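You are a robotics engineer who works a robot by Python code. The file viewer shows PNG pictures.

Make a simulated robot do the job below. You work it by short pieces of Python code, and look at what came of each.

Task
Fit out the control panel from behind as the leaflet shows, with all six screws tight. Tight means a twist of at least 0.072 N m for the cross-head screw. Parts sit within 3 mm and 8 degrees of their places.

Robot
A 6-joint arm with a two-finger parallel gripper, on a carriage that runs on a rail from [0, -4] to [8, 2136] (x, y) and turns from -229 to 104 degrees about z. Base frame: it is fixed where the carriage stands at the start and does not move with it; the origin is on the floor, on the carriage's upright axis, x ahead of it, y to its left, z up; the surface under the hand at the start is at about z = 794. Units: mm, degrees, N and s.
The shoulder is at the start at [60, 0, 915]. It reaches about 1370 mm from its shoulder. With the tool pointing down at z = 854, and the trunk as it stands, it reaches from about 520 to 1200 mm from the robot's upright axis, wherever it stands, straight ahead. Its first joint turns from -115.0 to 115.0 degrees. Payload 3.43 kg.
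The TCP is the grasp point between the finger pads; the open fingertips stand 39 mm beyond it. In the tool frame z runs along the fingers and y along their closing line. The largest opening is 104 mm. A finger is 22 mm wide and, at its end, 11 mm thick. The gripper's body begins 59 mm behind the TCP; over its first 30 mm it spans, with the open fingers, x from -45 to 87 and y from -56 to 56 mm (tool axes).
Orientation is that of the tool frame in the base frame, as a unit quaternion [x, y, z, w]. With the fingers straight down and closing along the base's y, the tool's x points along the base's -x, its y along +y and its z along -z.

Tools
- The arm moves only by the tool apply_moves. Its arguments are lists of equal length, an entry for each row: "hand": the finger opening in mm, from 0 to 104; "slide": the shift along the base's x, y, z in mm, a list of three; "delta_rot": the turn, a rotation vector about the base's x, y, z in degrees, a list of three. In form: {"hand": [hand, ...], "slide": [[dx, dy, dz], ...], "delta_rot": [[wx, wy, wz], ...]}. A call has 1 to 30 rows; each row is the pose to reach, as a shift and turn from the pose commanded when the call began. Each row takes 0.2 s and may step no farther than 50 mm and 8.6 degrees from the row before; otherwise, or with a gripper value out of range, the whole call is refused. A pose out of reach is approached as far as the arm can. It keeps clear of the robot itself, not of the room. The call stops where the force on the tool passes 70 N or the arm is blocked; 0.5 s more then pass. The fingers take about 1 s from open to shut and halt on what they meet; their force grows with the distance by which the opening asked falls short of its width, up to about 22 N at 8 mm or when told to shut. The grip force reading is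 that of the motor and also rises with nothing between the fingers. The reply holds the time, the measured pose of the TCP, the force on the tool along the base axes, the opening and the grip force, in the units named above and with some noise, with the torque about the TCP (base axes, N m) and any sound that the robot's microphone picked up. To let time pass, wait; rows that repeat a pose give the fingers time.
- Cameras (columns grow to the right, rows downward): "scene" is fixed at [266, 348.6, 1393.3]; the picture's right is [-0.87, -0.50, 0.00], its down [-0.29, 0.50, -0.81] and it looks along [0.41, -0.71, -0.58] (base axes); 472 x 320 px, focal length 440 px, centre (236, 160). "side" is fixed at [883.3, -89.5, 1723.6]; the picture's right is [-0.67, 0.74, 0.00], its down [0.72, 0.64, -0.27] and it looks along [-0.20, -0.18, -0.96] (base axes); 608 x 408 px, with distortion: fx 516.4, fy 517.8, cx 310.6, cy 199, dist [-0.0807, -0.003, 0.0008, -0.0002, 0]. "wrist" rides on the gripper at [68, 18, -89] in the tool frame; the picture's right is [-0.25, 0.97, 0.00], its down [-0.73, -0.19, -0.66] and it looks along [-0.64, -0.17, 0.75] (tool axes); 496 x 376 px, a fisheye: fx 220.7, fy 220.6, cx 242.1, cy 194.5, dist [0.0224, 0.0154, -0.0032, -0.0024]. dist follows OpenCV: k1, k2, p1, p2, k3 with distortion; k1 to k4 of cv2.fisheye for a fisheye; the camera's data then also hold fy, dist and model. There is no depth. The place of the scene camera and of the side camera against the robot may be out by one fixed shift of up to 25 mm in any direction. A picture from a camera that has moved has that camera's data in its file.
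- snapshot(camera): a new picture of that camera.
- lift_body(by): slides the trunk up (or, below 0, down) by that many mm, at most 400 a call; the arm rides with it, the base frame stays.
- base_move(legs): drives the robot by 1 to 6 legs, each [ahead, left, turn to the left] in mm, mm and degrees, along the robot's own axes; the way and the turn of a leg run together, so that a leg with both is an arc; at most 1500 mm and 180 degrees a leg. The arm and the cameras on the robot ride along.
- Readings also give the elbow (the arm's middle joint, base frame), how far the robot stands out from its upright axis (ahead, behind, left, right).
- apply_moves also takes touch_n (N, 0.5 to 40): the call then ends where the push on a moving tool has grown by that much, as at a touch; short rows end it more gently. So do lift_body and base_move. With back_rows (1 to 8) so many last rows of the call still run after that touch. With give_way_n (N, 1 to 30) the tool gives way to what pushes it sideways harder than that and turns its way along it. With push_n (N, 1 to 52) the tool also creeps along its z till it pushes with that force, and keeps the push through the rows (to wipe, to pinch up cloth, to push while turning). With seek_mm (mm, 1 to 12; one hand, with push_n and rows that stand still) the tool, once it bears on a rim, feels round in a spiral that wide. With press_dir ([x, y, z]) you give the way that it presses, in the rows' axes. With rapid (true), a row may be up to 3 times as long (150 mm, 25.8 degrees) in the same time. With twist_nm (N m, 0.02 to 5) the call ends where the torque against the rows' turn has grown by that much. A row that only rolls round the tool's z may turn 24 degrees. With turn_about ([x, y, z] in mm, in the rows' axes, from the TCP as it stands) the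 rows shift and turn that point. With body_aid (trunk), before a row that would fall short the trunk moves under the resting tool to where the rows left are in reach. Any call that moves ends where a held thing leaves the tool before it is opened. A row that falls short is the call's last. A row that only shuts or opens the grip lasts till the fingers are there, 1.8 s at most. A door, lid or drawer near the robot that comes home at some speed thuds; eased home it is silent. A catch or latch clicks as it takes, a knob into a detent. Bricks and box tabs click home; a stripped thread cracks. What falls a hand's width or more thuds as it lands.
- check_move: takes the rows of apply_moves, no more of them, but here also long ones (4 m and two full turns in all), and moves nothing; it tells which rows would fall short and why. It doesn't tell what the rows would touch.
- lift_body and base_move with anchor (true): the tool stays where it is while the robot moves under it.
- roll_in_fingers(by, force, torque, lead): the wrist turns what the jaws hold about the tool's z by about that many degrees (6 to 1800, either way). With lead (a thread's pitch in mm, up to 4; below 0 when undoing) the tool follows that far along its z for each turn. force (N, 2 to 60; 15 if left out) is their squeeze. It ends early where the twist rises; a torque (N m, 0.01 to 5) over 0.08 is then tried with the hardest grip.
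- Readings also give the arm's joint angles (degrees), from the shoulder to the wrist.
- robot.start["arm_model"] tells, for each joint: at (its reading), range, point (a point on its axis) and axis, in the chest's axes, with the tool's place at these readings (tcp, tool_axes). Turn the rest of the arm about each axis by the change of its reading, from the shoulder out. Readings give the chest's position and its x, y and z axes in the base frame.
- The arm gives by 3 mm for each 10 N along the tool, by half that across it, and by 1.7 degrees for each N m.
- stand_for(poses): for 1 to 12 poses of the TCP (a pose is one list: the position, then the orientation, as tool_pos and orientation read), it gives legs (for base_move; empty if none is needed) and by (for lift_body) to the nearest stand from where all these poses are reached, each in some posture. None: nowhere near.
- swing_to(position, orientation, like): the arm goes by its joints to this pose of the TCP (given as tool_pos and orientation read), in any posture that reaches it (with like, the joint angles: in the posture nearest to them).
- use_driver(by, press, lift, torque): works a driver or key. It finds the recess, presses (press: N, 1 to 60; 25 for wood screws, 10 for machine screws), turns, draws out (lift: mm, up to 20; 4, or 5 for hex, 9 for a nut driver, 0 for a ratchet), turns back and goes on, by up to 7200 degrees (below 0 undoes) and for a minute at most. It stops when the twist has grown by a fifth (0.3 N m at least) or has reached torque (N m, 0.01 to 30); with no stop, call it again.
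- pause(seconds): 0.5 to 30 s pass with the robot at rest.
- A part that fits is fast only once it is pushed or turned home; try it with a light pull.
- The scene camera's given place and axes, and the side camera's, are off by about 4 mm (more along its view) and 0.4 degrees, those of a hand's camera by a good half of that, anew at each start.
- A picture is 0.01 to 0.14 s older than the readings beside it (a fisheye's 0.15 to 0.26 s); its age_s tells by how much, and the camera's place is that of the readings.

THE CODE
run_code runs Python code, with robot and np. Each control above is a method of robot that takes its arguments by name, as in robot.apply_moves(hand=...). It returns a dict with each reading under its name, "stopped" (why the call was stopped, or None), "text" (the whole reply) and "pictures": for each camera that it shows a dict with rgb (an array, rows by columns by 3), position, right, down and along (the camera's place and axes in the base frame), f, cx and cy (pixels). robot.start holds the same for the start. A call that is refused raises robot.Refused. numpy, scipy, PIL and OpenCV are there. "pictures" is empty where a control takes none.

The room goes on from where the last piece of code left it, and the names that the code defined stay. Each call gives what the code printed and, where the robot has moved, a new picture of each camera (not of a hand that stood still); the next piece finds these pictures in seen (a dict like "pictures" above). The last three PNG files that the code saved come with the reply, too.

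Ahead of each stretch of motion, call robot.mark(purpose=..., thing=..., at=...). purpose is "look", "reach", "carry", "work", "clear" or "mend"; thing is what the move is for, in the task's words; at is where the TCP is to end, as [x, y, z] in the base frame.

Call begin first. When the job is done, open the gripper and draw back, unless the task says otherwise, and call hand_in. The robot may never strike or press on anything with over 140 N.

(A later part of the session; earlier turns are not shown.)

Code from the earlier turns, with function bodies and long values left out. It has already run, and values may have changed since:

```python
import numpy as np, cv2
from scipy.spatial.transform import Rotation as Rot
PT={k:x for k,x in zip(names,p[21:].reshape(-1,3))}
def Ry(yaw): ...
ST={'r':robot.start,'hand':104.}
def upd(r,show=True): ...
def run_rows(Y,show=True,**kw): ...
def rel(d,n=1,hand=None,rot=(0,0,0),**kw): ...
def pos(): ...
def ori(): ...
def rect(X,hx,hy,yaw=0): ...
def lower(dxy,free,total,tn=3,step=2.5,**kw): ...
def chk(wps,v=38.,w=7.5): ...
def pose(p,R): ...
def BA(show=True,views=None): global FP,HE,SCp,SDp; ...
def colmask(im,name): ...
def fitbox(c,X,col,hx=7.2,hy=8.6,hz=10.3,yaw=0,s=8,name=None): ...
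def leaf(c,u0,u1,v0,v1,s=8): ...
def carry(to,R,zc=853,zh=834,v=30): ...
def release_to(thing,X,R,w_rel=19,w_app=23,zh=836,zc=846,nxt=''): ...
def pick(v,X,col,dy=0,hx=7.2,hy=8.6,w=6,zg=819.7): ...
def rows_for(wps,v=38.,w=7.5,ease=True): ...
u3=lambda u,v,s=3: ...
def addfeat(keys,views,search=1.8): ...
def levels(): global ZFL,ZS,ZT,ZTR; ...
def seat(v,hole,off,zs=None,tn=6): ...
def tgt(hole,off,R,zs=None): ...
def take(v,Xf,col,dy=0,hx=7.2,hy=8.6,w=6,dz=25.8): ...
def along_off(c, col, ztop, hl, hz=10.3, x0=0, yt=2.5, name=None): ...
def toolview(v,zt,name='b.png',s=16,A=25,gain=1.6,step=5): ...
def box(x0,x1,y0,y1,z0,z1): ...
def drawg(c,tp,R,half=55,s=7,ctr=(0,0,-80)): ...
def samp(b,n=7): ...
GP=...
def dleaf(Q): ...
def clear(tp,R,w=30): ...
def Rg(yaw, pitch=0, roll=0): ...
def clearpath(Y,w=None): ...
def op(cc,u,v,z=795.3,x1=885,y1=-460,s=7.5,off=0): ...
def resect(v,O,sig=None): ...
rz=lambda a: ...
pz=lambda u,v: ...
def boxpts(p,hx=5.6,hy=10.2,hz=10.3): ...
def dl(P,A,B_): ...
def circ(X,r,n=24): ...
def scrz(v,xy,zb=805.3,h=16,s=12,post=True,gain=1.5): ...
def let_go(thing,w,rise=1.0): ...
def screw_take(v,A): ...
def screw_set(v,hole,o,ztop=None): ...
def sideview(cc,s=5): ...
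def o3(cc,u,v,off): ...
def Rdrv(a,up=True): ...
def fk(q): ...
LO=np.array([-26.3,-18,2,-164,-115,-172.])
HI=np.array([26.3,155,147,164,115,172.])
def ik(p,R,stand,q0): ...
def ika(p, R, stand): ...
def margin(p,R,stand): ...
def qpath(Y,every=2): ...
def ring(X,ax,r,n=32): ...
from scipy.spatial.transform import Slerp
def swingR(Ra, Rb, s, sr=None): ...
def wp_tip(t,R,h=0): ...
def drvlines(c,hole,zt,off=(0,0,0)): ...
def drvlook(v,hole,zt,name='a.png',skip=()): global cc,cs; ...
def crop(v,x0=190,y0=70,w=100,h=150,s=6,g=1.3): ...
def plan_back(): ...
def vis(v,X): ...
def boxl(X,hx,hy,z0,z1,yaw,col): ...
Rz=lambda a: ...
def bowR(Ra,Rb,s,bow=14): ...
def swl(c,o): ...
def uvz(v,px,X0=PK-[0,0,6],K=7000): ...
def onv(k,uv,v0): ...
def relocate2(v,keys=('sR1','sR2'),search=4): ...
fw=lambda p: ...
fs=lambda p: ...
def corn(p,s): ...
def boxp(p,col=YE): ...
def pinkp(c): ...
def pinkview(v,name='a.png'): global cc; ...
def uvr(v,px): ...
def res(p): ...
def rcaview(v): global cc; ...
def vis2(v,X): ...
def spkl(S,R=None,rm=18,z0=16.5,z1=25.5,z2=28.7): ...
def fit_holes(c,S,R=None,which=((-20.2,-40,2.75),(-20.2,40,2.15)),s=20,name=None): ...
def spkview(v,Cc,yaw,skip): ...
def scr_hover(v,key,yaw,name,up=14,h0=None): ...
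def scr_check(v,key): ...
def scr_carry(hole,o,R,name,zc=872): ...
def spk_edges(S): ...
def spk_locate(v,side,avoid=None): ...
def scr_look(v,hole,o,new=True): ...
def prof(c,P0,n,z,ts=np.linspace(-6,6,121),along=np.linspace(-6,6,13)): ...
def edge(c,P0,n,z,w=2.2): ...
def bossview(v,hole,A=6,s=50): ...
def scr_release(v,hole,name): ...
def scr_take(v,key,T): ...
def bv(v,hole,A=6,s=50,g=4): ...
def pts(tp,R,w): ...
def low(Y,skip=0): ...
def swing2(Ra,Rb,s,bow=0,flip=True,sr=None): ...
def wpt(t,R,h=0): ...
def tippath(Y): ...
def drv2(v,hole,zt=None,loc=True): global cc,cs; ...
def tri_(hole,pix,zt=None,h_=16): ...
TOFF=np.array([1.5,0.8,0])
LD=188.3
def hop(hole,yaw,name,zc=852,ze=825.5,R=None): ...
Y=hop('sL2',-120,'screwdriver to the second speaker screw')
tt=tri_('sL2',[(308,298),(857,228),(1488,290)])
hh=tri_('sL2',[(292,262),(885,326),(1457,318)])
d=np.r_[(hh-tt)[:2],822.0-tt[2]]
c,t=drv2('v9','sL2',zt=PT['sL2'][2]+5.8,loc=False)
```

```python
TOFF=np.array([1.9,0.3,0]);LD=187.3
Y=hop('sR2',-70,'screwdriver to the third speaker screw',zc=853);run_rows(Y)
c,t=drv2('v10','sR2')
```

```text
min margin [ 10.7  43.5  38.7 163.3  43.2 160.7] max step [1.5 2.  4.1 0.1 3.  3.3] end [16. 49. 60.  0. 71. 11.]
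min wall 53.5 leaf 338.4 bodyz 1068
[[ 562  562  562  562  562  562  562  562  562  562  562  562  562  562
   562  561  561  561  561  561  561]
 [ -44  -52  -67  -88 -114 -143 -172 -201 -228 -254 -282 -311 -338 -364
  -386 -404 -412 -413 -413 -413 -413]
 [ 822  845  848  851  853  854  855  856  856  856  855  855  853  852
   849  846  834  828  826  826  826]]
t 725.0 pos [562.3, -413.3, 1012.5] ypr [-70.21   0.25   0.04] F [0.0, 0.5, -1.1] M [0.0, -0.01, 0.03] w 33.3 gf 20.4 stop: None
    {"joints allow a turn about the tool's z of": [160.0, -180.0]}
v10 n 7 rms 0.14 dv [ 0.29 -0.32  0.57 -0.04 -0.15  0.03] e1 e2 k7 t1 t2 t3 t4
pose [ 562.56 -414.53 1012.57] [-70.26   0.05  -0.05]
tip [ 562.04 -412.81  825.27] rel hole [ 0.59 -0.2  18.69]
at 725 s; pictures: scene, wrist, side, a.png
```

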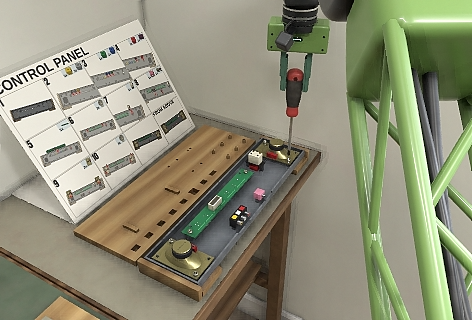

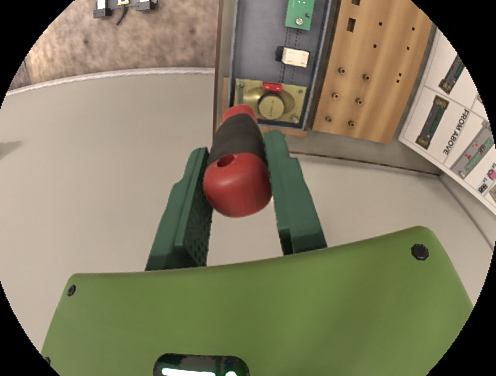

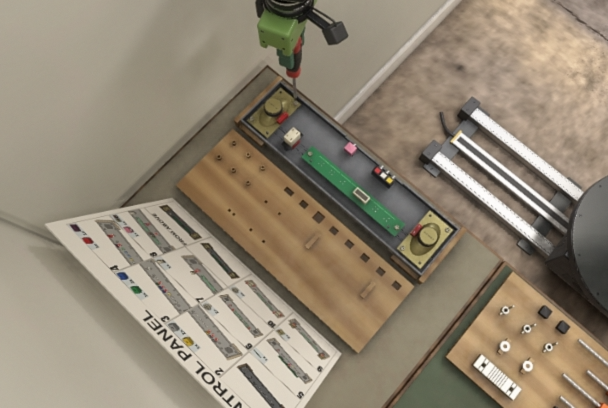

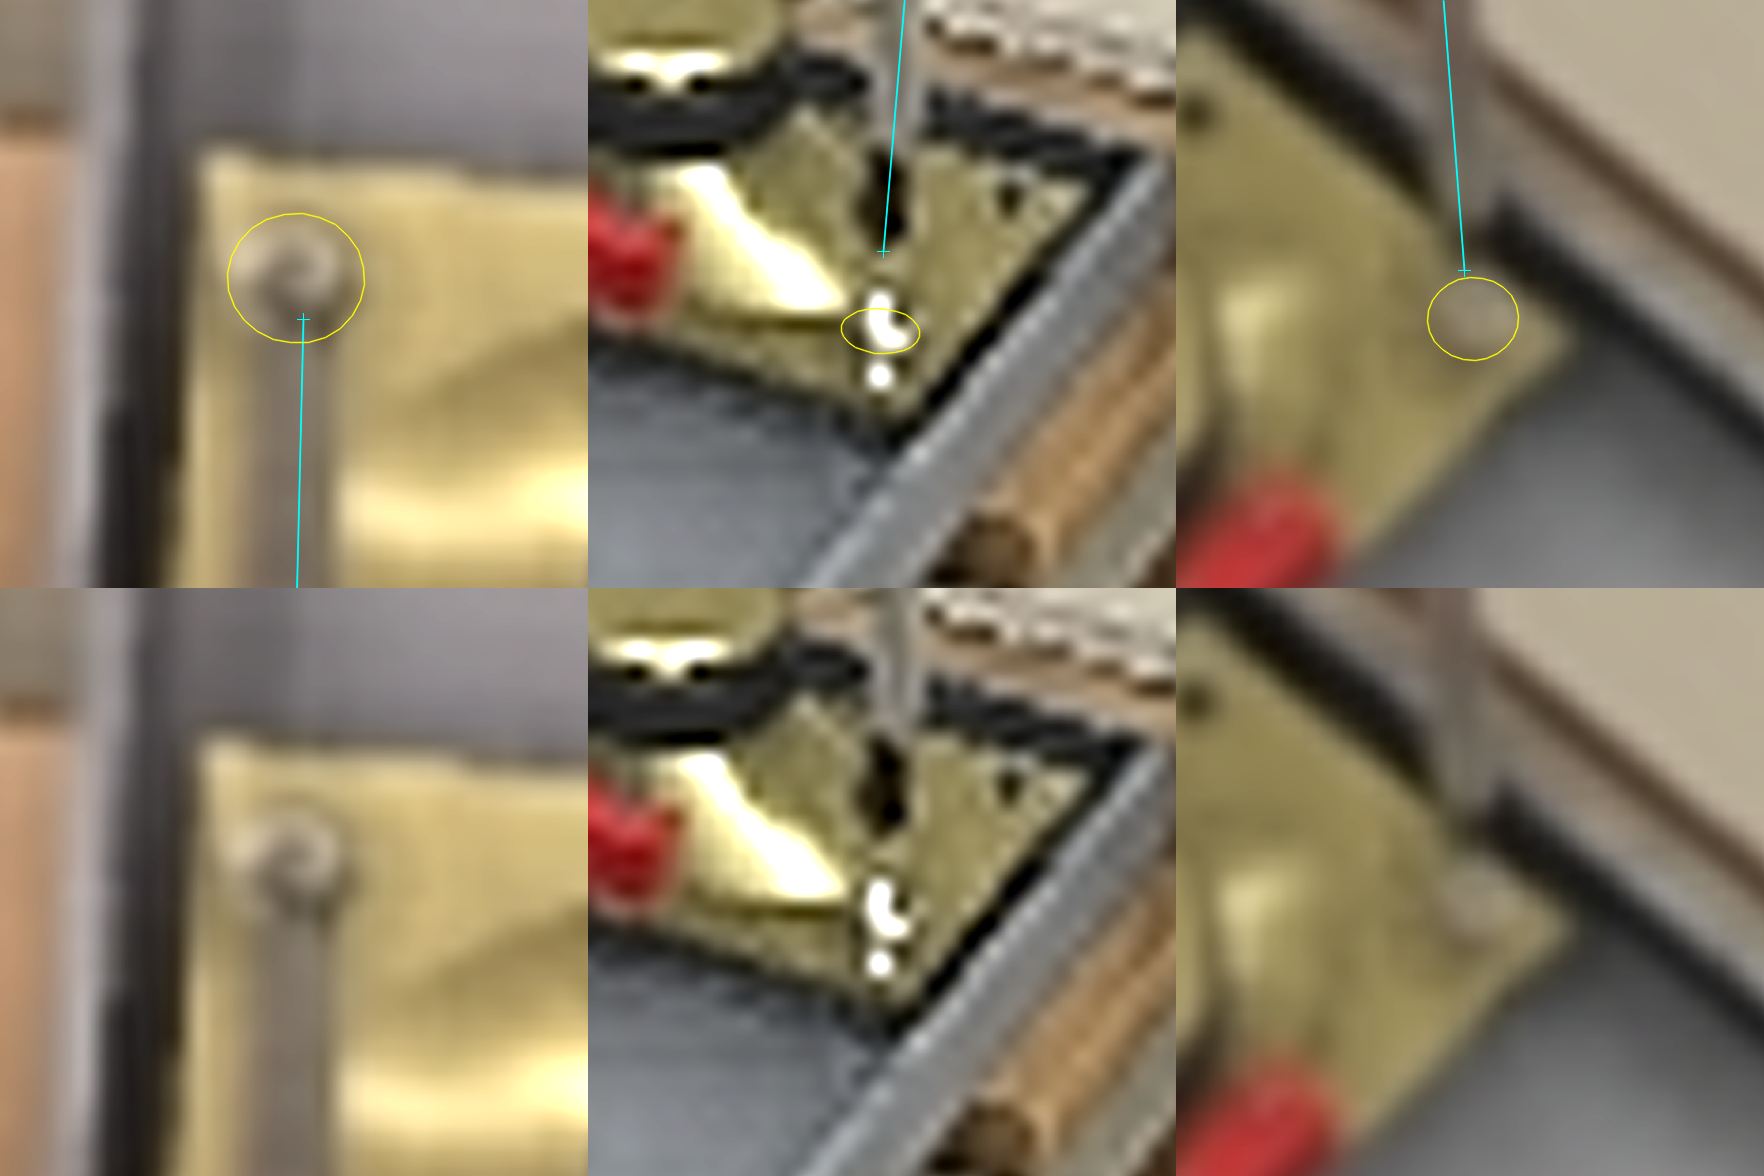

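```python
tt=tri_('sR2',[(301,313),(885,242),(1467,268)]);hh=tri_('sR2',[(293,272),(881,324),(1473,314)])
print('tip in tool',c['TR'].inv().apply(tt-c['TP']))
print(ST['r']['joint angles'],LO,HI)
for h in ('sR2','sR1'):
    o=[]
    for yaw in range(60,-260,-10):
        R=Ry(yaw);P=wpt(np.r_[PT[h][:2],812],R)[0];Q=pts(P,R,34);o.append((yaw,int(Q[:,1].min()+536)))
    print(h,o,clear(P,R,34))
print(GP.min(0),GP.max(0))
```

```text
[ 0.46  0.48 20.26] [ 0.02  0.1  -0.15  0.08  0.13 -0.08]
[-0.16  0.52  8.45] [ 0.05  0.15 -0.04  0.03  0.2   0.03]
tip in tool [  2.58523501   0.41453557 185.72365149]
[15.7, 48.8, 0.0, 60.5, -0.1, 70.7, 11.5] [ -26.3  -18.     2.  -164.  -115.  -172. ] [ 26.3 155.  147.  164.  115.  172. ]
sR2 [(60, 47), (50, 57), (40, 66), (30, 63), (20, 62), (10, 63), (0, 66), (-10, 63), (-20, 61), (-30, 61), (-40, 63), (-50, 67), (-60, 71), (-70, 71), (-80, 73), (-90, 76), (-100, 73), (-110, 71), (-120, 71), (-130, 68), (-140, 64), (-150, 62), (-160, 62), (-170, 63), (-180, 67), (-190, 64), (-200, 59), (-210, 48), (-220, 39), (-230, 32), (-240, 29), (-250, 28)] (np.float64(28.40076151074328), np.float64(317.2184377099611), np.float64(1058.3))
sR1 [(60, 7), (50, 16), (40, 25), (30, 23), (20, 22), (10, 23), (0, 26), (-10, 22), (-20, 20), (-30, 21), (-40, 23), (-50, 27), (-60, 31), (-70, 31), (-80, 32), (-90, 35), (-100, 32), (-110, 31), (-120, 31), (-130, 27), (-140, 23), (-150, 21), (-160, 21), (-170, 23), (-180, 26), (-190, 23), (-200, 19), (-210, 7), (-220, -1), (-230, -7), (-240, -11), (-250, -12)] (np.float64(-12.176658239437756), np.float64(248.70604243516505), np.float64(1058.3))
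[ -45.   -56.5 -170. ] [ 90.   56.5 -59. ]
at 725 s; pictures: none, as the robot has not moved
```

```python
d=np.r_[(hh-tt)[:2],822.5-tt[2]];print(d)
robot.mark(purpose='work',thing='third speaker screw',at=[float(x) for x in pos()+d+[0,0,-12]])
rel(d,2)
r=upd(robot.use_driver(by=3600,press=10,lift=4,torque=0.11));print(r['joint angles'])
c,t=drv2('v11','sR2',loc=False)
```

```text
[-0.62496527  0.03422338 -4.34565489]
t 725.9 pos [560.3, -413.6, 1009.2] ypr [-70.3    0.23  -0.12] F [-0.5, -0.3, -0.7] M [-0.01, -0.03, 0.0] w 33.3 gf 21.1 stop: None
    {"joints allow a turn about the tool's z of": [160.0, -180.0]}
t 780.7 pos [560.9, -412.4, 1002.3] ypr [174.5    0.58  -0.09] F [-0.4, -0.6, -0.5] M [0.0, 0.0, -0.03] w 33.3 gf 19.7 stop: None
    {'turned': 689.0}
[15.6, 48.8, 0.0, 61.6, -0.5, 69.7, 126.9]
tip [ 560.99 -414.08  815.67] rel hole [-0.46 -1.48  9.08]
at 781 s; pictures: scene, wrist, side, a.png
```

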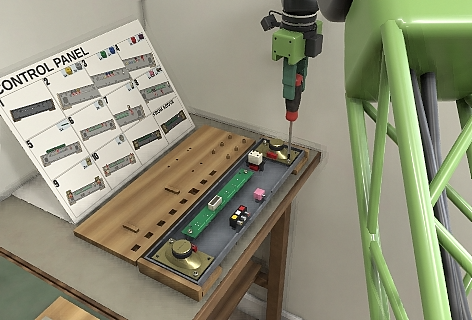

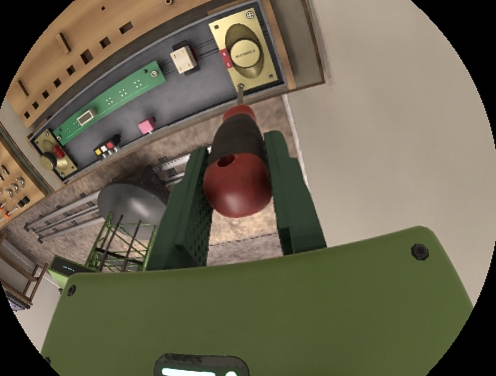

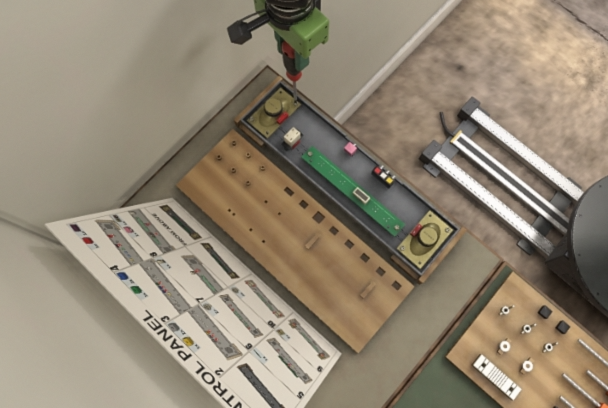

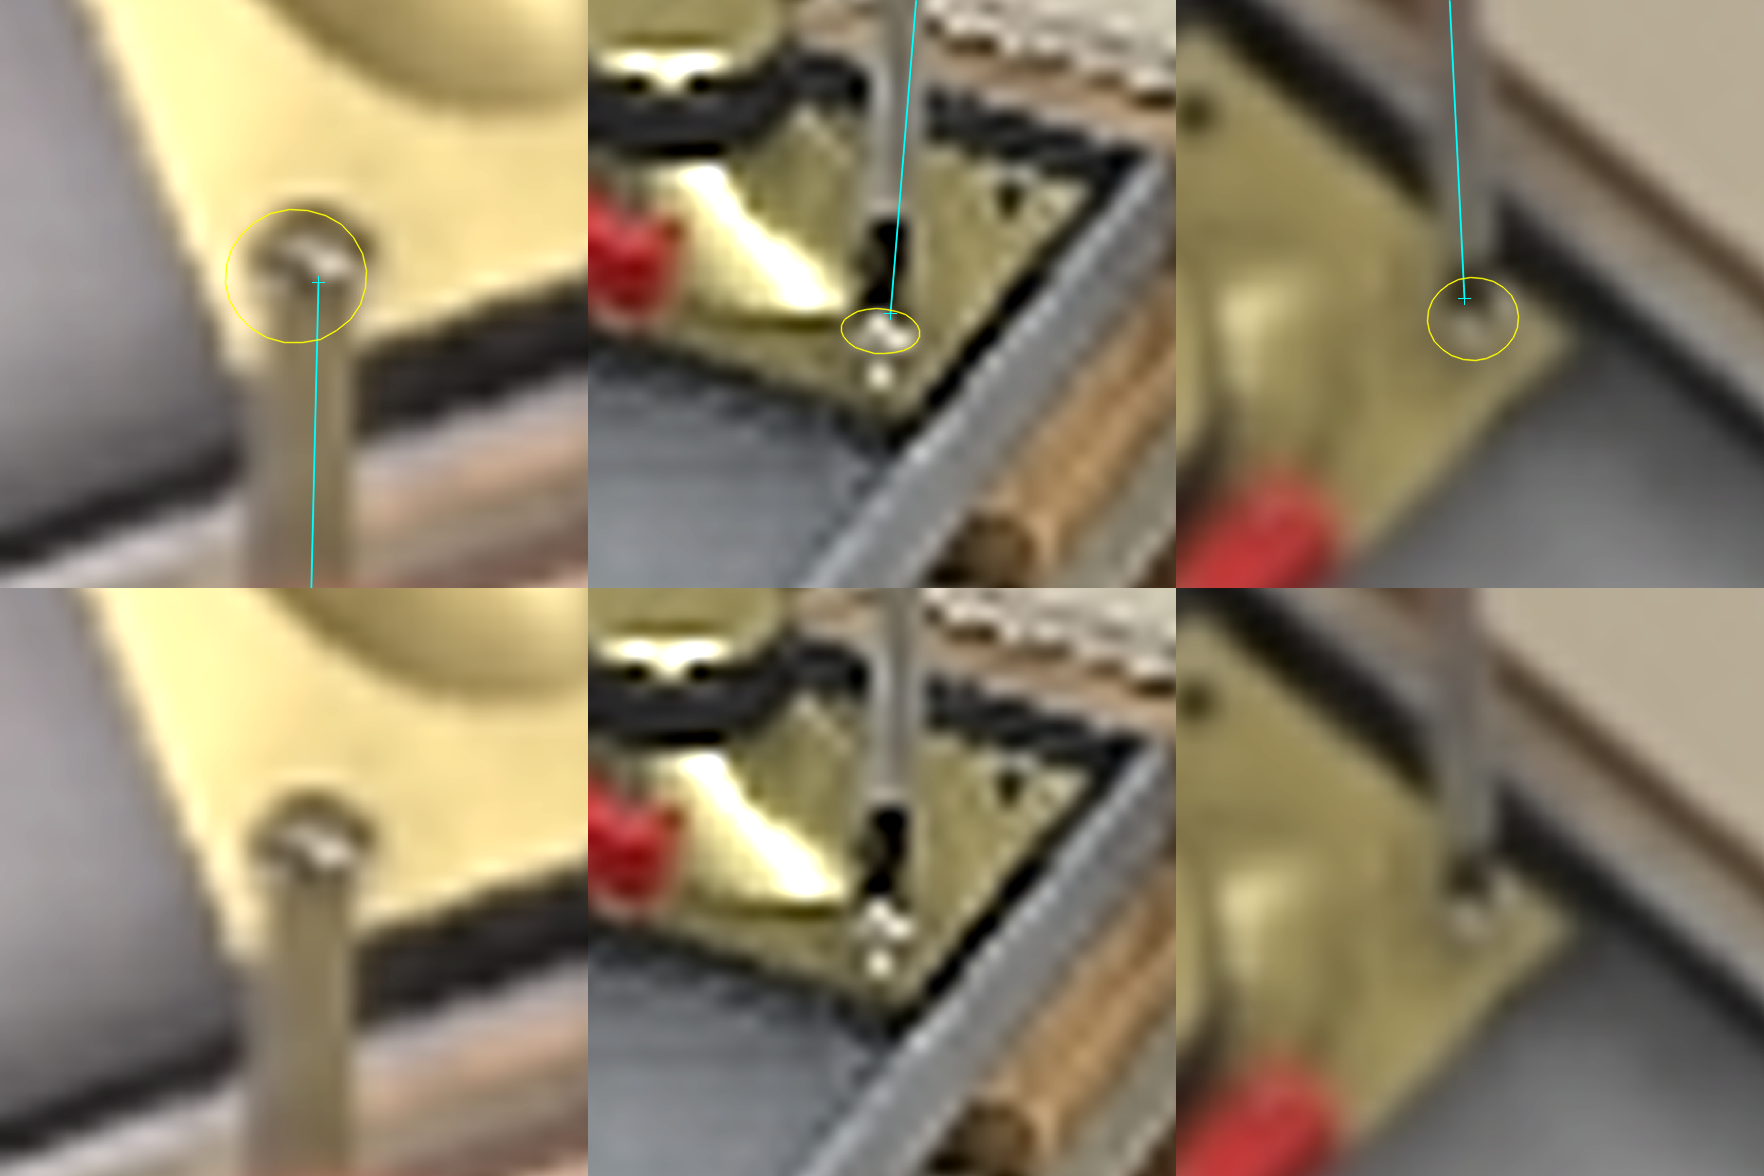

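```python
r=upd(robot.use_driver(by=3600,press=10,lift=4,torque=0.11));print(r['joint angles'])
c,t=drv2('v12','sR2',zt=PT['sR2'][2]+5.8,loc=False)
```

```text
t 824.6 pos [561.5, -412.1, 995.3] ypr [-36.98  -0.33  -0.83] F [-0.3, 0.4, 1.0] M [0.0, -0.05, 0.01] w 32.4 gf 19.6 stop: the twist has grown
    {'turned': 760.0}
[15.7, 48.7, 0.0, 62.7, -0.2, 67.8, -21.8]
tip [ 560.99 -413.94  808.27] rel hole [-0.46 -1.34  1.69]
at 825 s; pictures: scene, wrist, side, a.png
```

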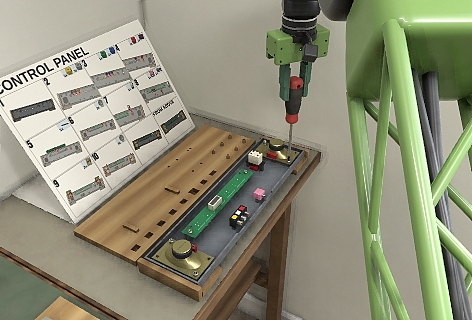

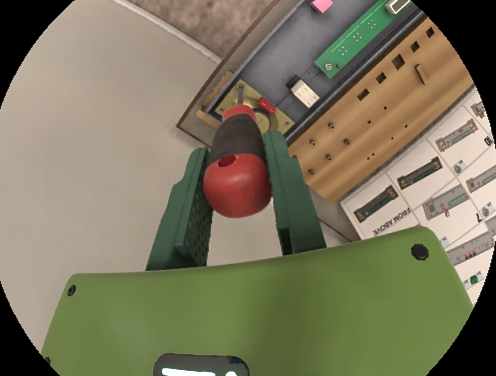

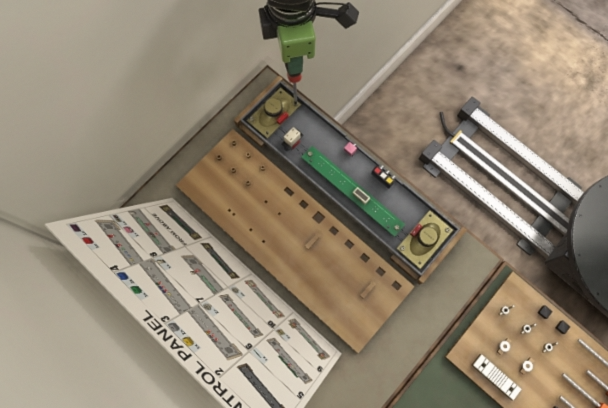

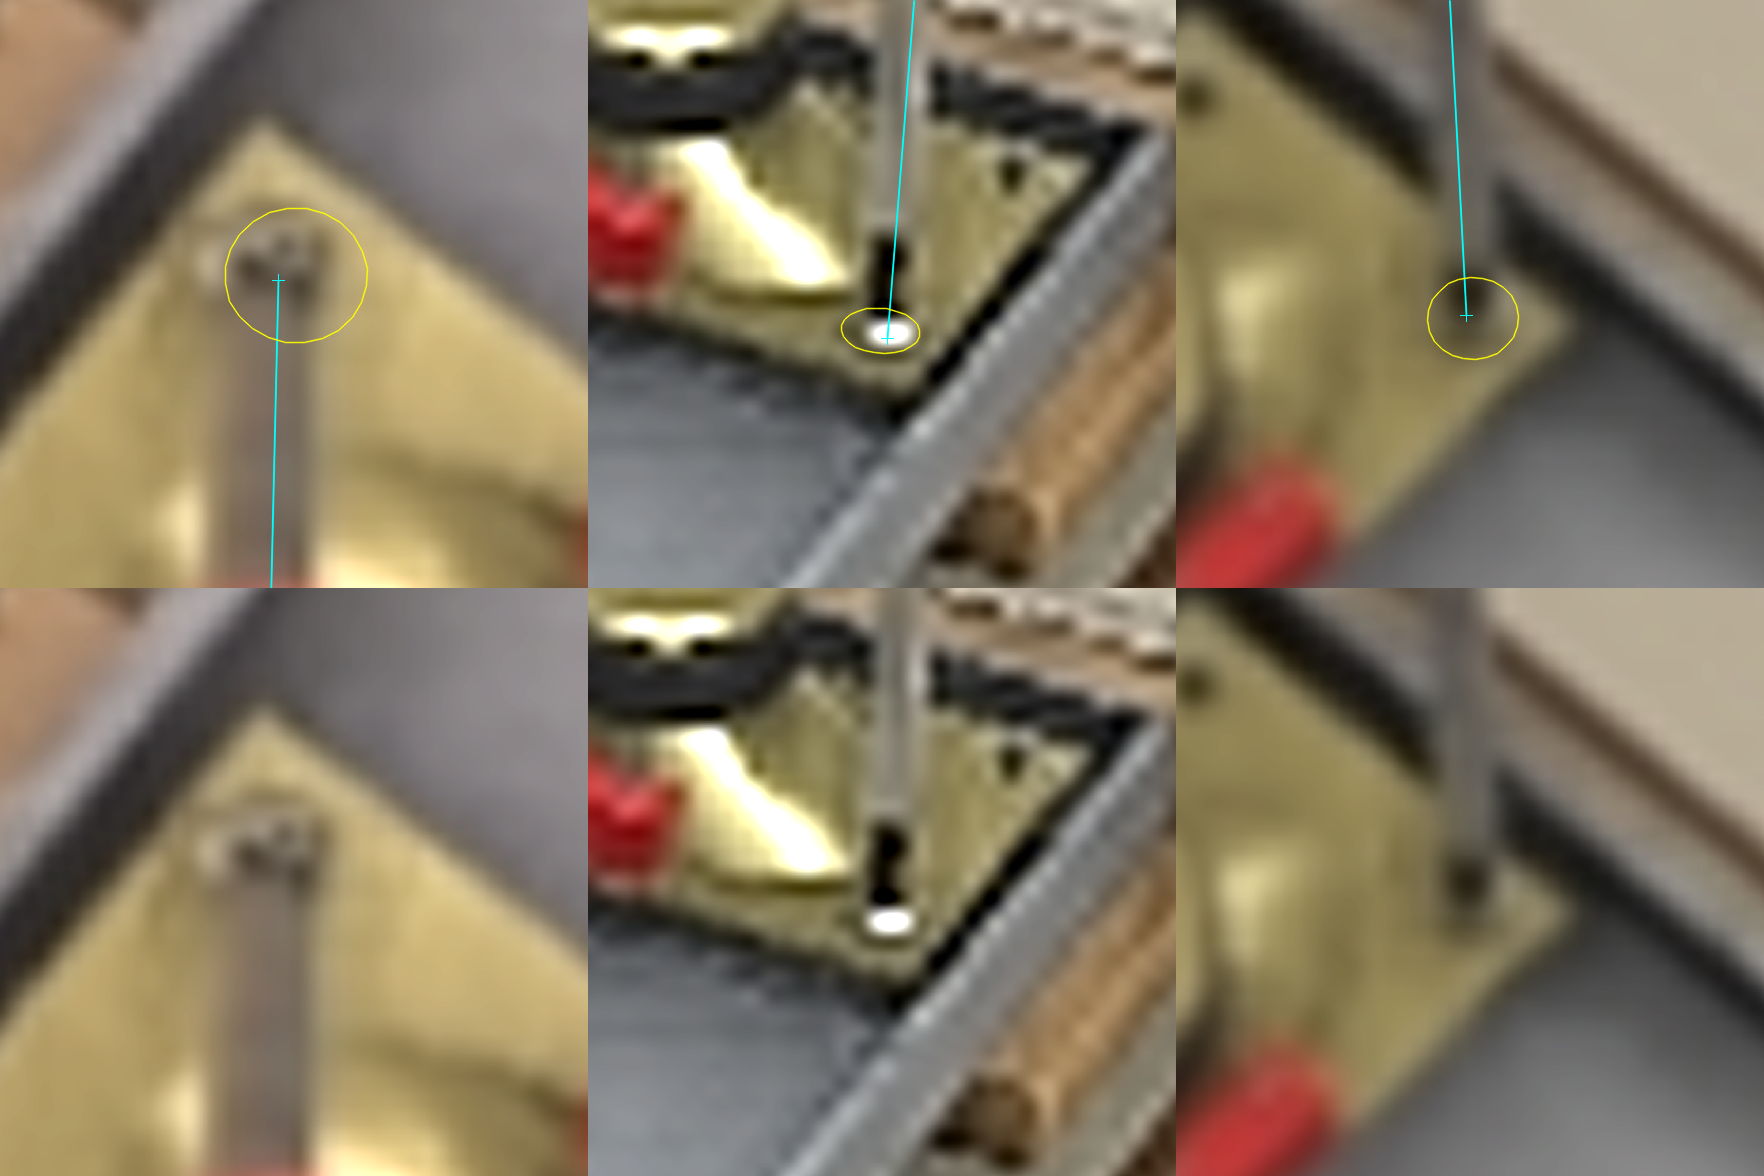

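```python
TOFF=np.array([2.5,0.2,0]);LD=185.8
RE=Rot.from_euler('x',-0.7,degrees=True)*Ry(-70)
Y=hop('sR1',-70,'screwdriver to the fourth speaker screw',zc=852,R=RE);run_rows(Y)
c,t=drv2('v13','sR1')
```

```text
min margin [ 10.7  66.5  36.4 163.6  32.1 150.3] max step [0.6 2.3 5.2 0.1 3.1 8. ] end [13. 58. 39. -0. 82. 14.]
min wall 17.3 leaf 270.7 bodyz 1066
[[ 560  567  583  601  618  634  641  641  641  641  641]
 [-414 -417 -425 -434 -442 -450 -453 -453 -453 -453 -453]
 [ 822  844  852  855  852  845  833  827  826  826  826]]
t 826.9 pos [642.4, -454.6, 1010.3] ypr [-69.96  -0.27  -0.61] F [-0.1, 0.3, -2.2] M [-0.01, -0.01, -0.03] w 32.4 gf 19.1 stop: None
    {"joints allow a turn about the tool's z of": [150.0, -180.0]}
v13 n 4 rms 0.14 dv [ 0.26  0.17  0.43  0.06 -0.1   0.08] e1 e2 t3 t4
pose [ 641.63 -454.22 1011.1 ] [-69.88  -0.35  -0.59]
tip [ 642.11 -453.73  825.29] rel hole [ 1.17 -0.55 18.73]
at 827 s; pictures: scene, wrist, side, a.png
```

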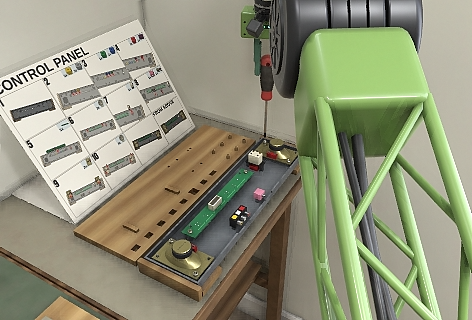

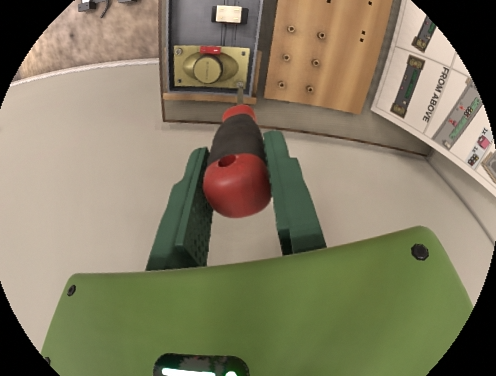

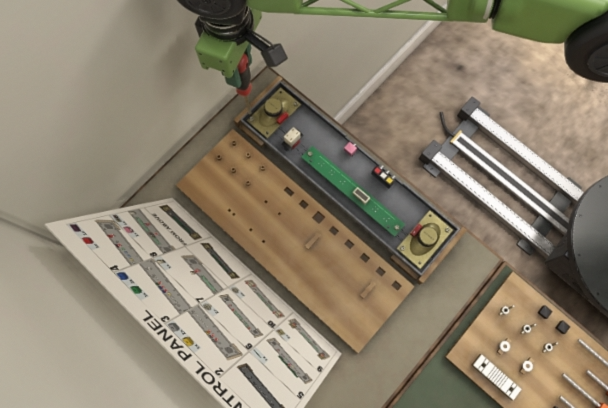

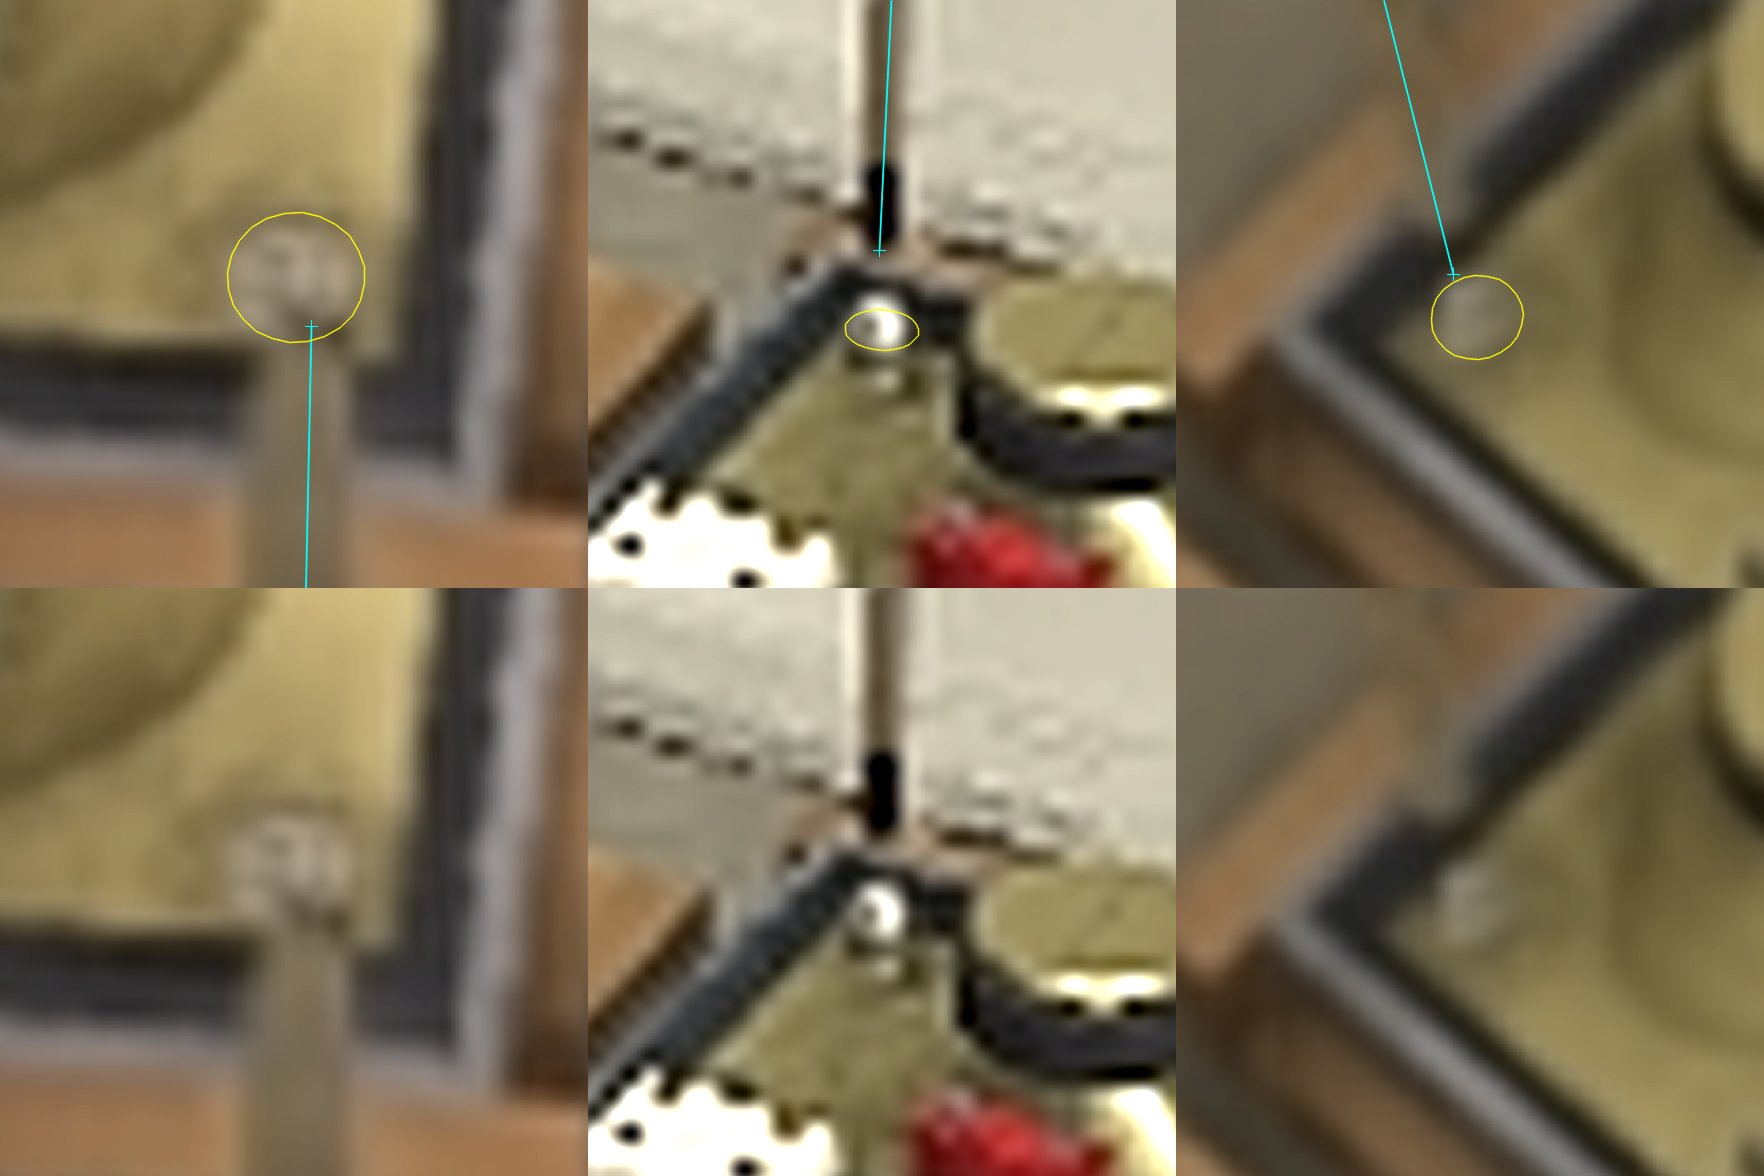

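```python
tt=tri_('sR1',[(309,322),(881,245),(1455,272)]);hh=tri_('sR1',[(290,275),(882,324),(1472,314)])
print('tip in tool',c['TR'].inv().apply(tt-c['TP']))
d=np.r_[(hh-tt)[:2],822.3-tt[2]];print(d)
robot.mark(purpose='work',thing='fourth speaker screw',at=[float(x) for x in pos()+d+[0,0,-12]])
rel(d,2)
r=upd(robot.use_driver(by=3600,press=10,lift=4,torque=0.11));print(r['joint angles'])
c,t=drv2('v14','sR1',loc=False)
```

```text
[ 0.98 -0.12 19.64] [-0.01  0.05 -0.12  0.05  0.05 -0.05]
[-0.17  0.12  7.99] [ 0.17  0.16  0.02  0.06  0.31 -0.04]
tip in tool [  2.957122     0.16891528 184.88263396]
[-1.1471221   0.24010195 -3.89745444]
t 827.8 pos [639.2, -454.2, 1007.1] ypr [-69.96  -0.27  -0.61] F [0.0, 0.3, -0.9] M [0.0, -0.04, -0.03] w 32.4 gf 19.5 stop: None
    {"joints allow a turn about the tool's z of": [150.0, -180.0]}
t 881.7 pos [640.6, -452.7, 1004.0] ypr [-176.44    0.91   -0.37] F [-0.4, 0.1, -0.9] M [0.0, -0.03, 0.01] w 32.6 gf 18.5 stop: None
    {'turned': 718.0}
[13.0, 58.2, 0.0, 40.3, -1.0, 81.7, 120.4]
tip [ 639.8  -454.39  818.23] rel hole [-1.14 -1.21 11.67]
at 882 s; pictures: scene, wrist, side, a.png
```

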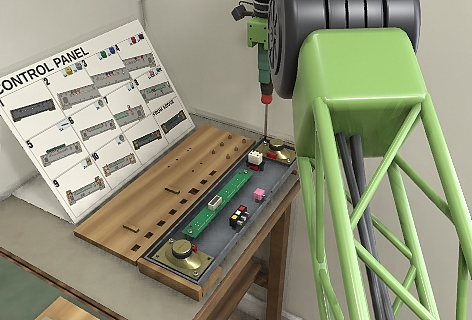

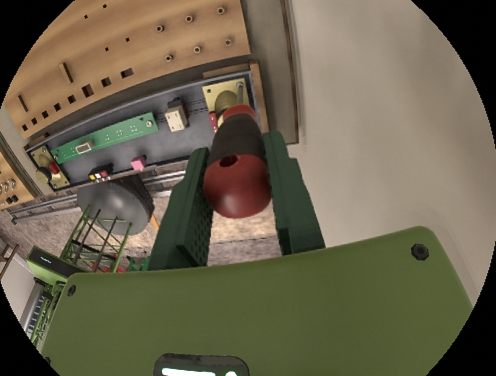

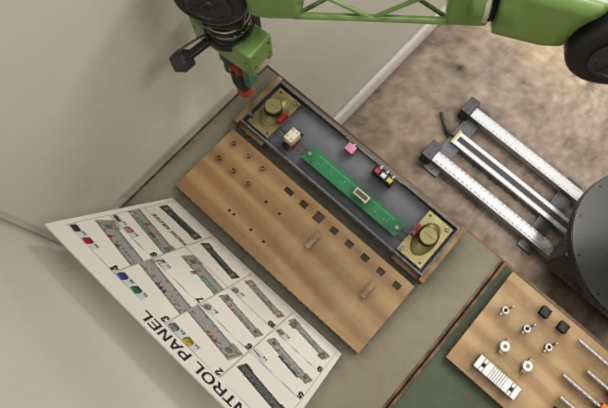

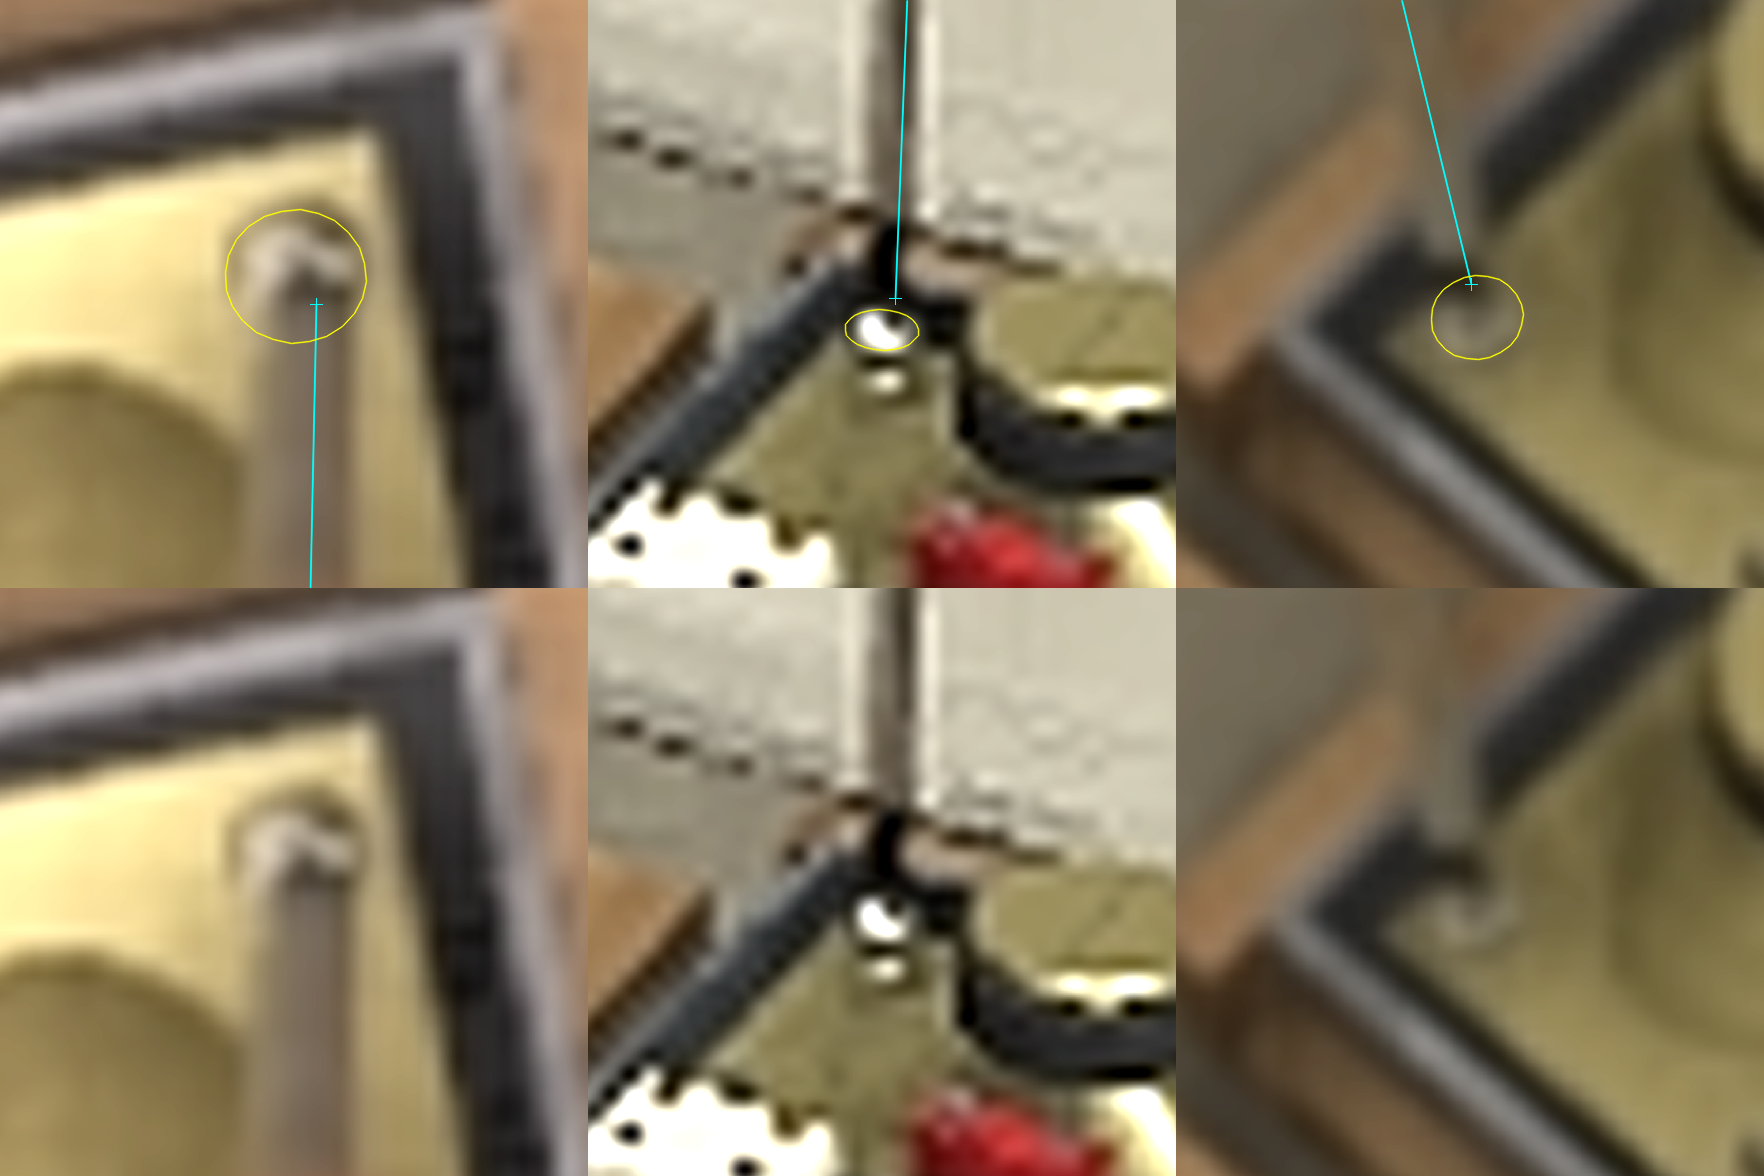

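```python
r=upd(robot.use_driver(by=3600,press=10,lift=4,torque=0.11));print(r['joint angles'])
c,t=drv2('v15','sR1',zt=PT['sR1'][2]+5.8,loc=False)
```

```text
t 929.2 pos [640.5, -451.3, 995.0] ypr [-19.71  -1.12  -1.59] F [0.4, 0.3, 2.9] M [0.04, 0.06, 0.01] w 32.0 gf 18.0 stop: the twist has grown
    {'turned': 759.0}
[13.2, 57.0, 0.0, 43.9, 0.0, 77.2, -36.5]
tip [ 641.38 -455.04  809.59] rel hole [ 0.44 -1.86  3.03]
at 929 s; pictures: scene, wrist, side, a.png
```

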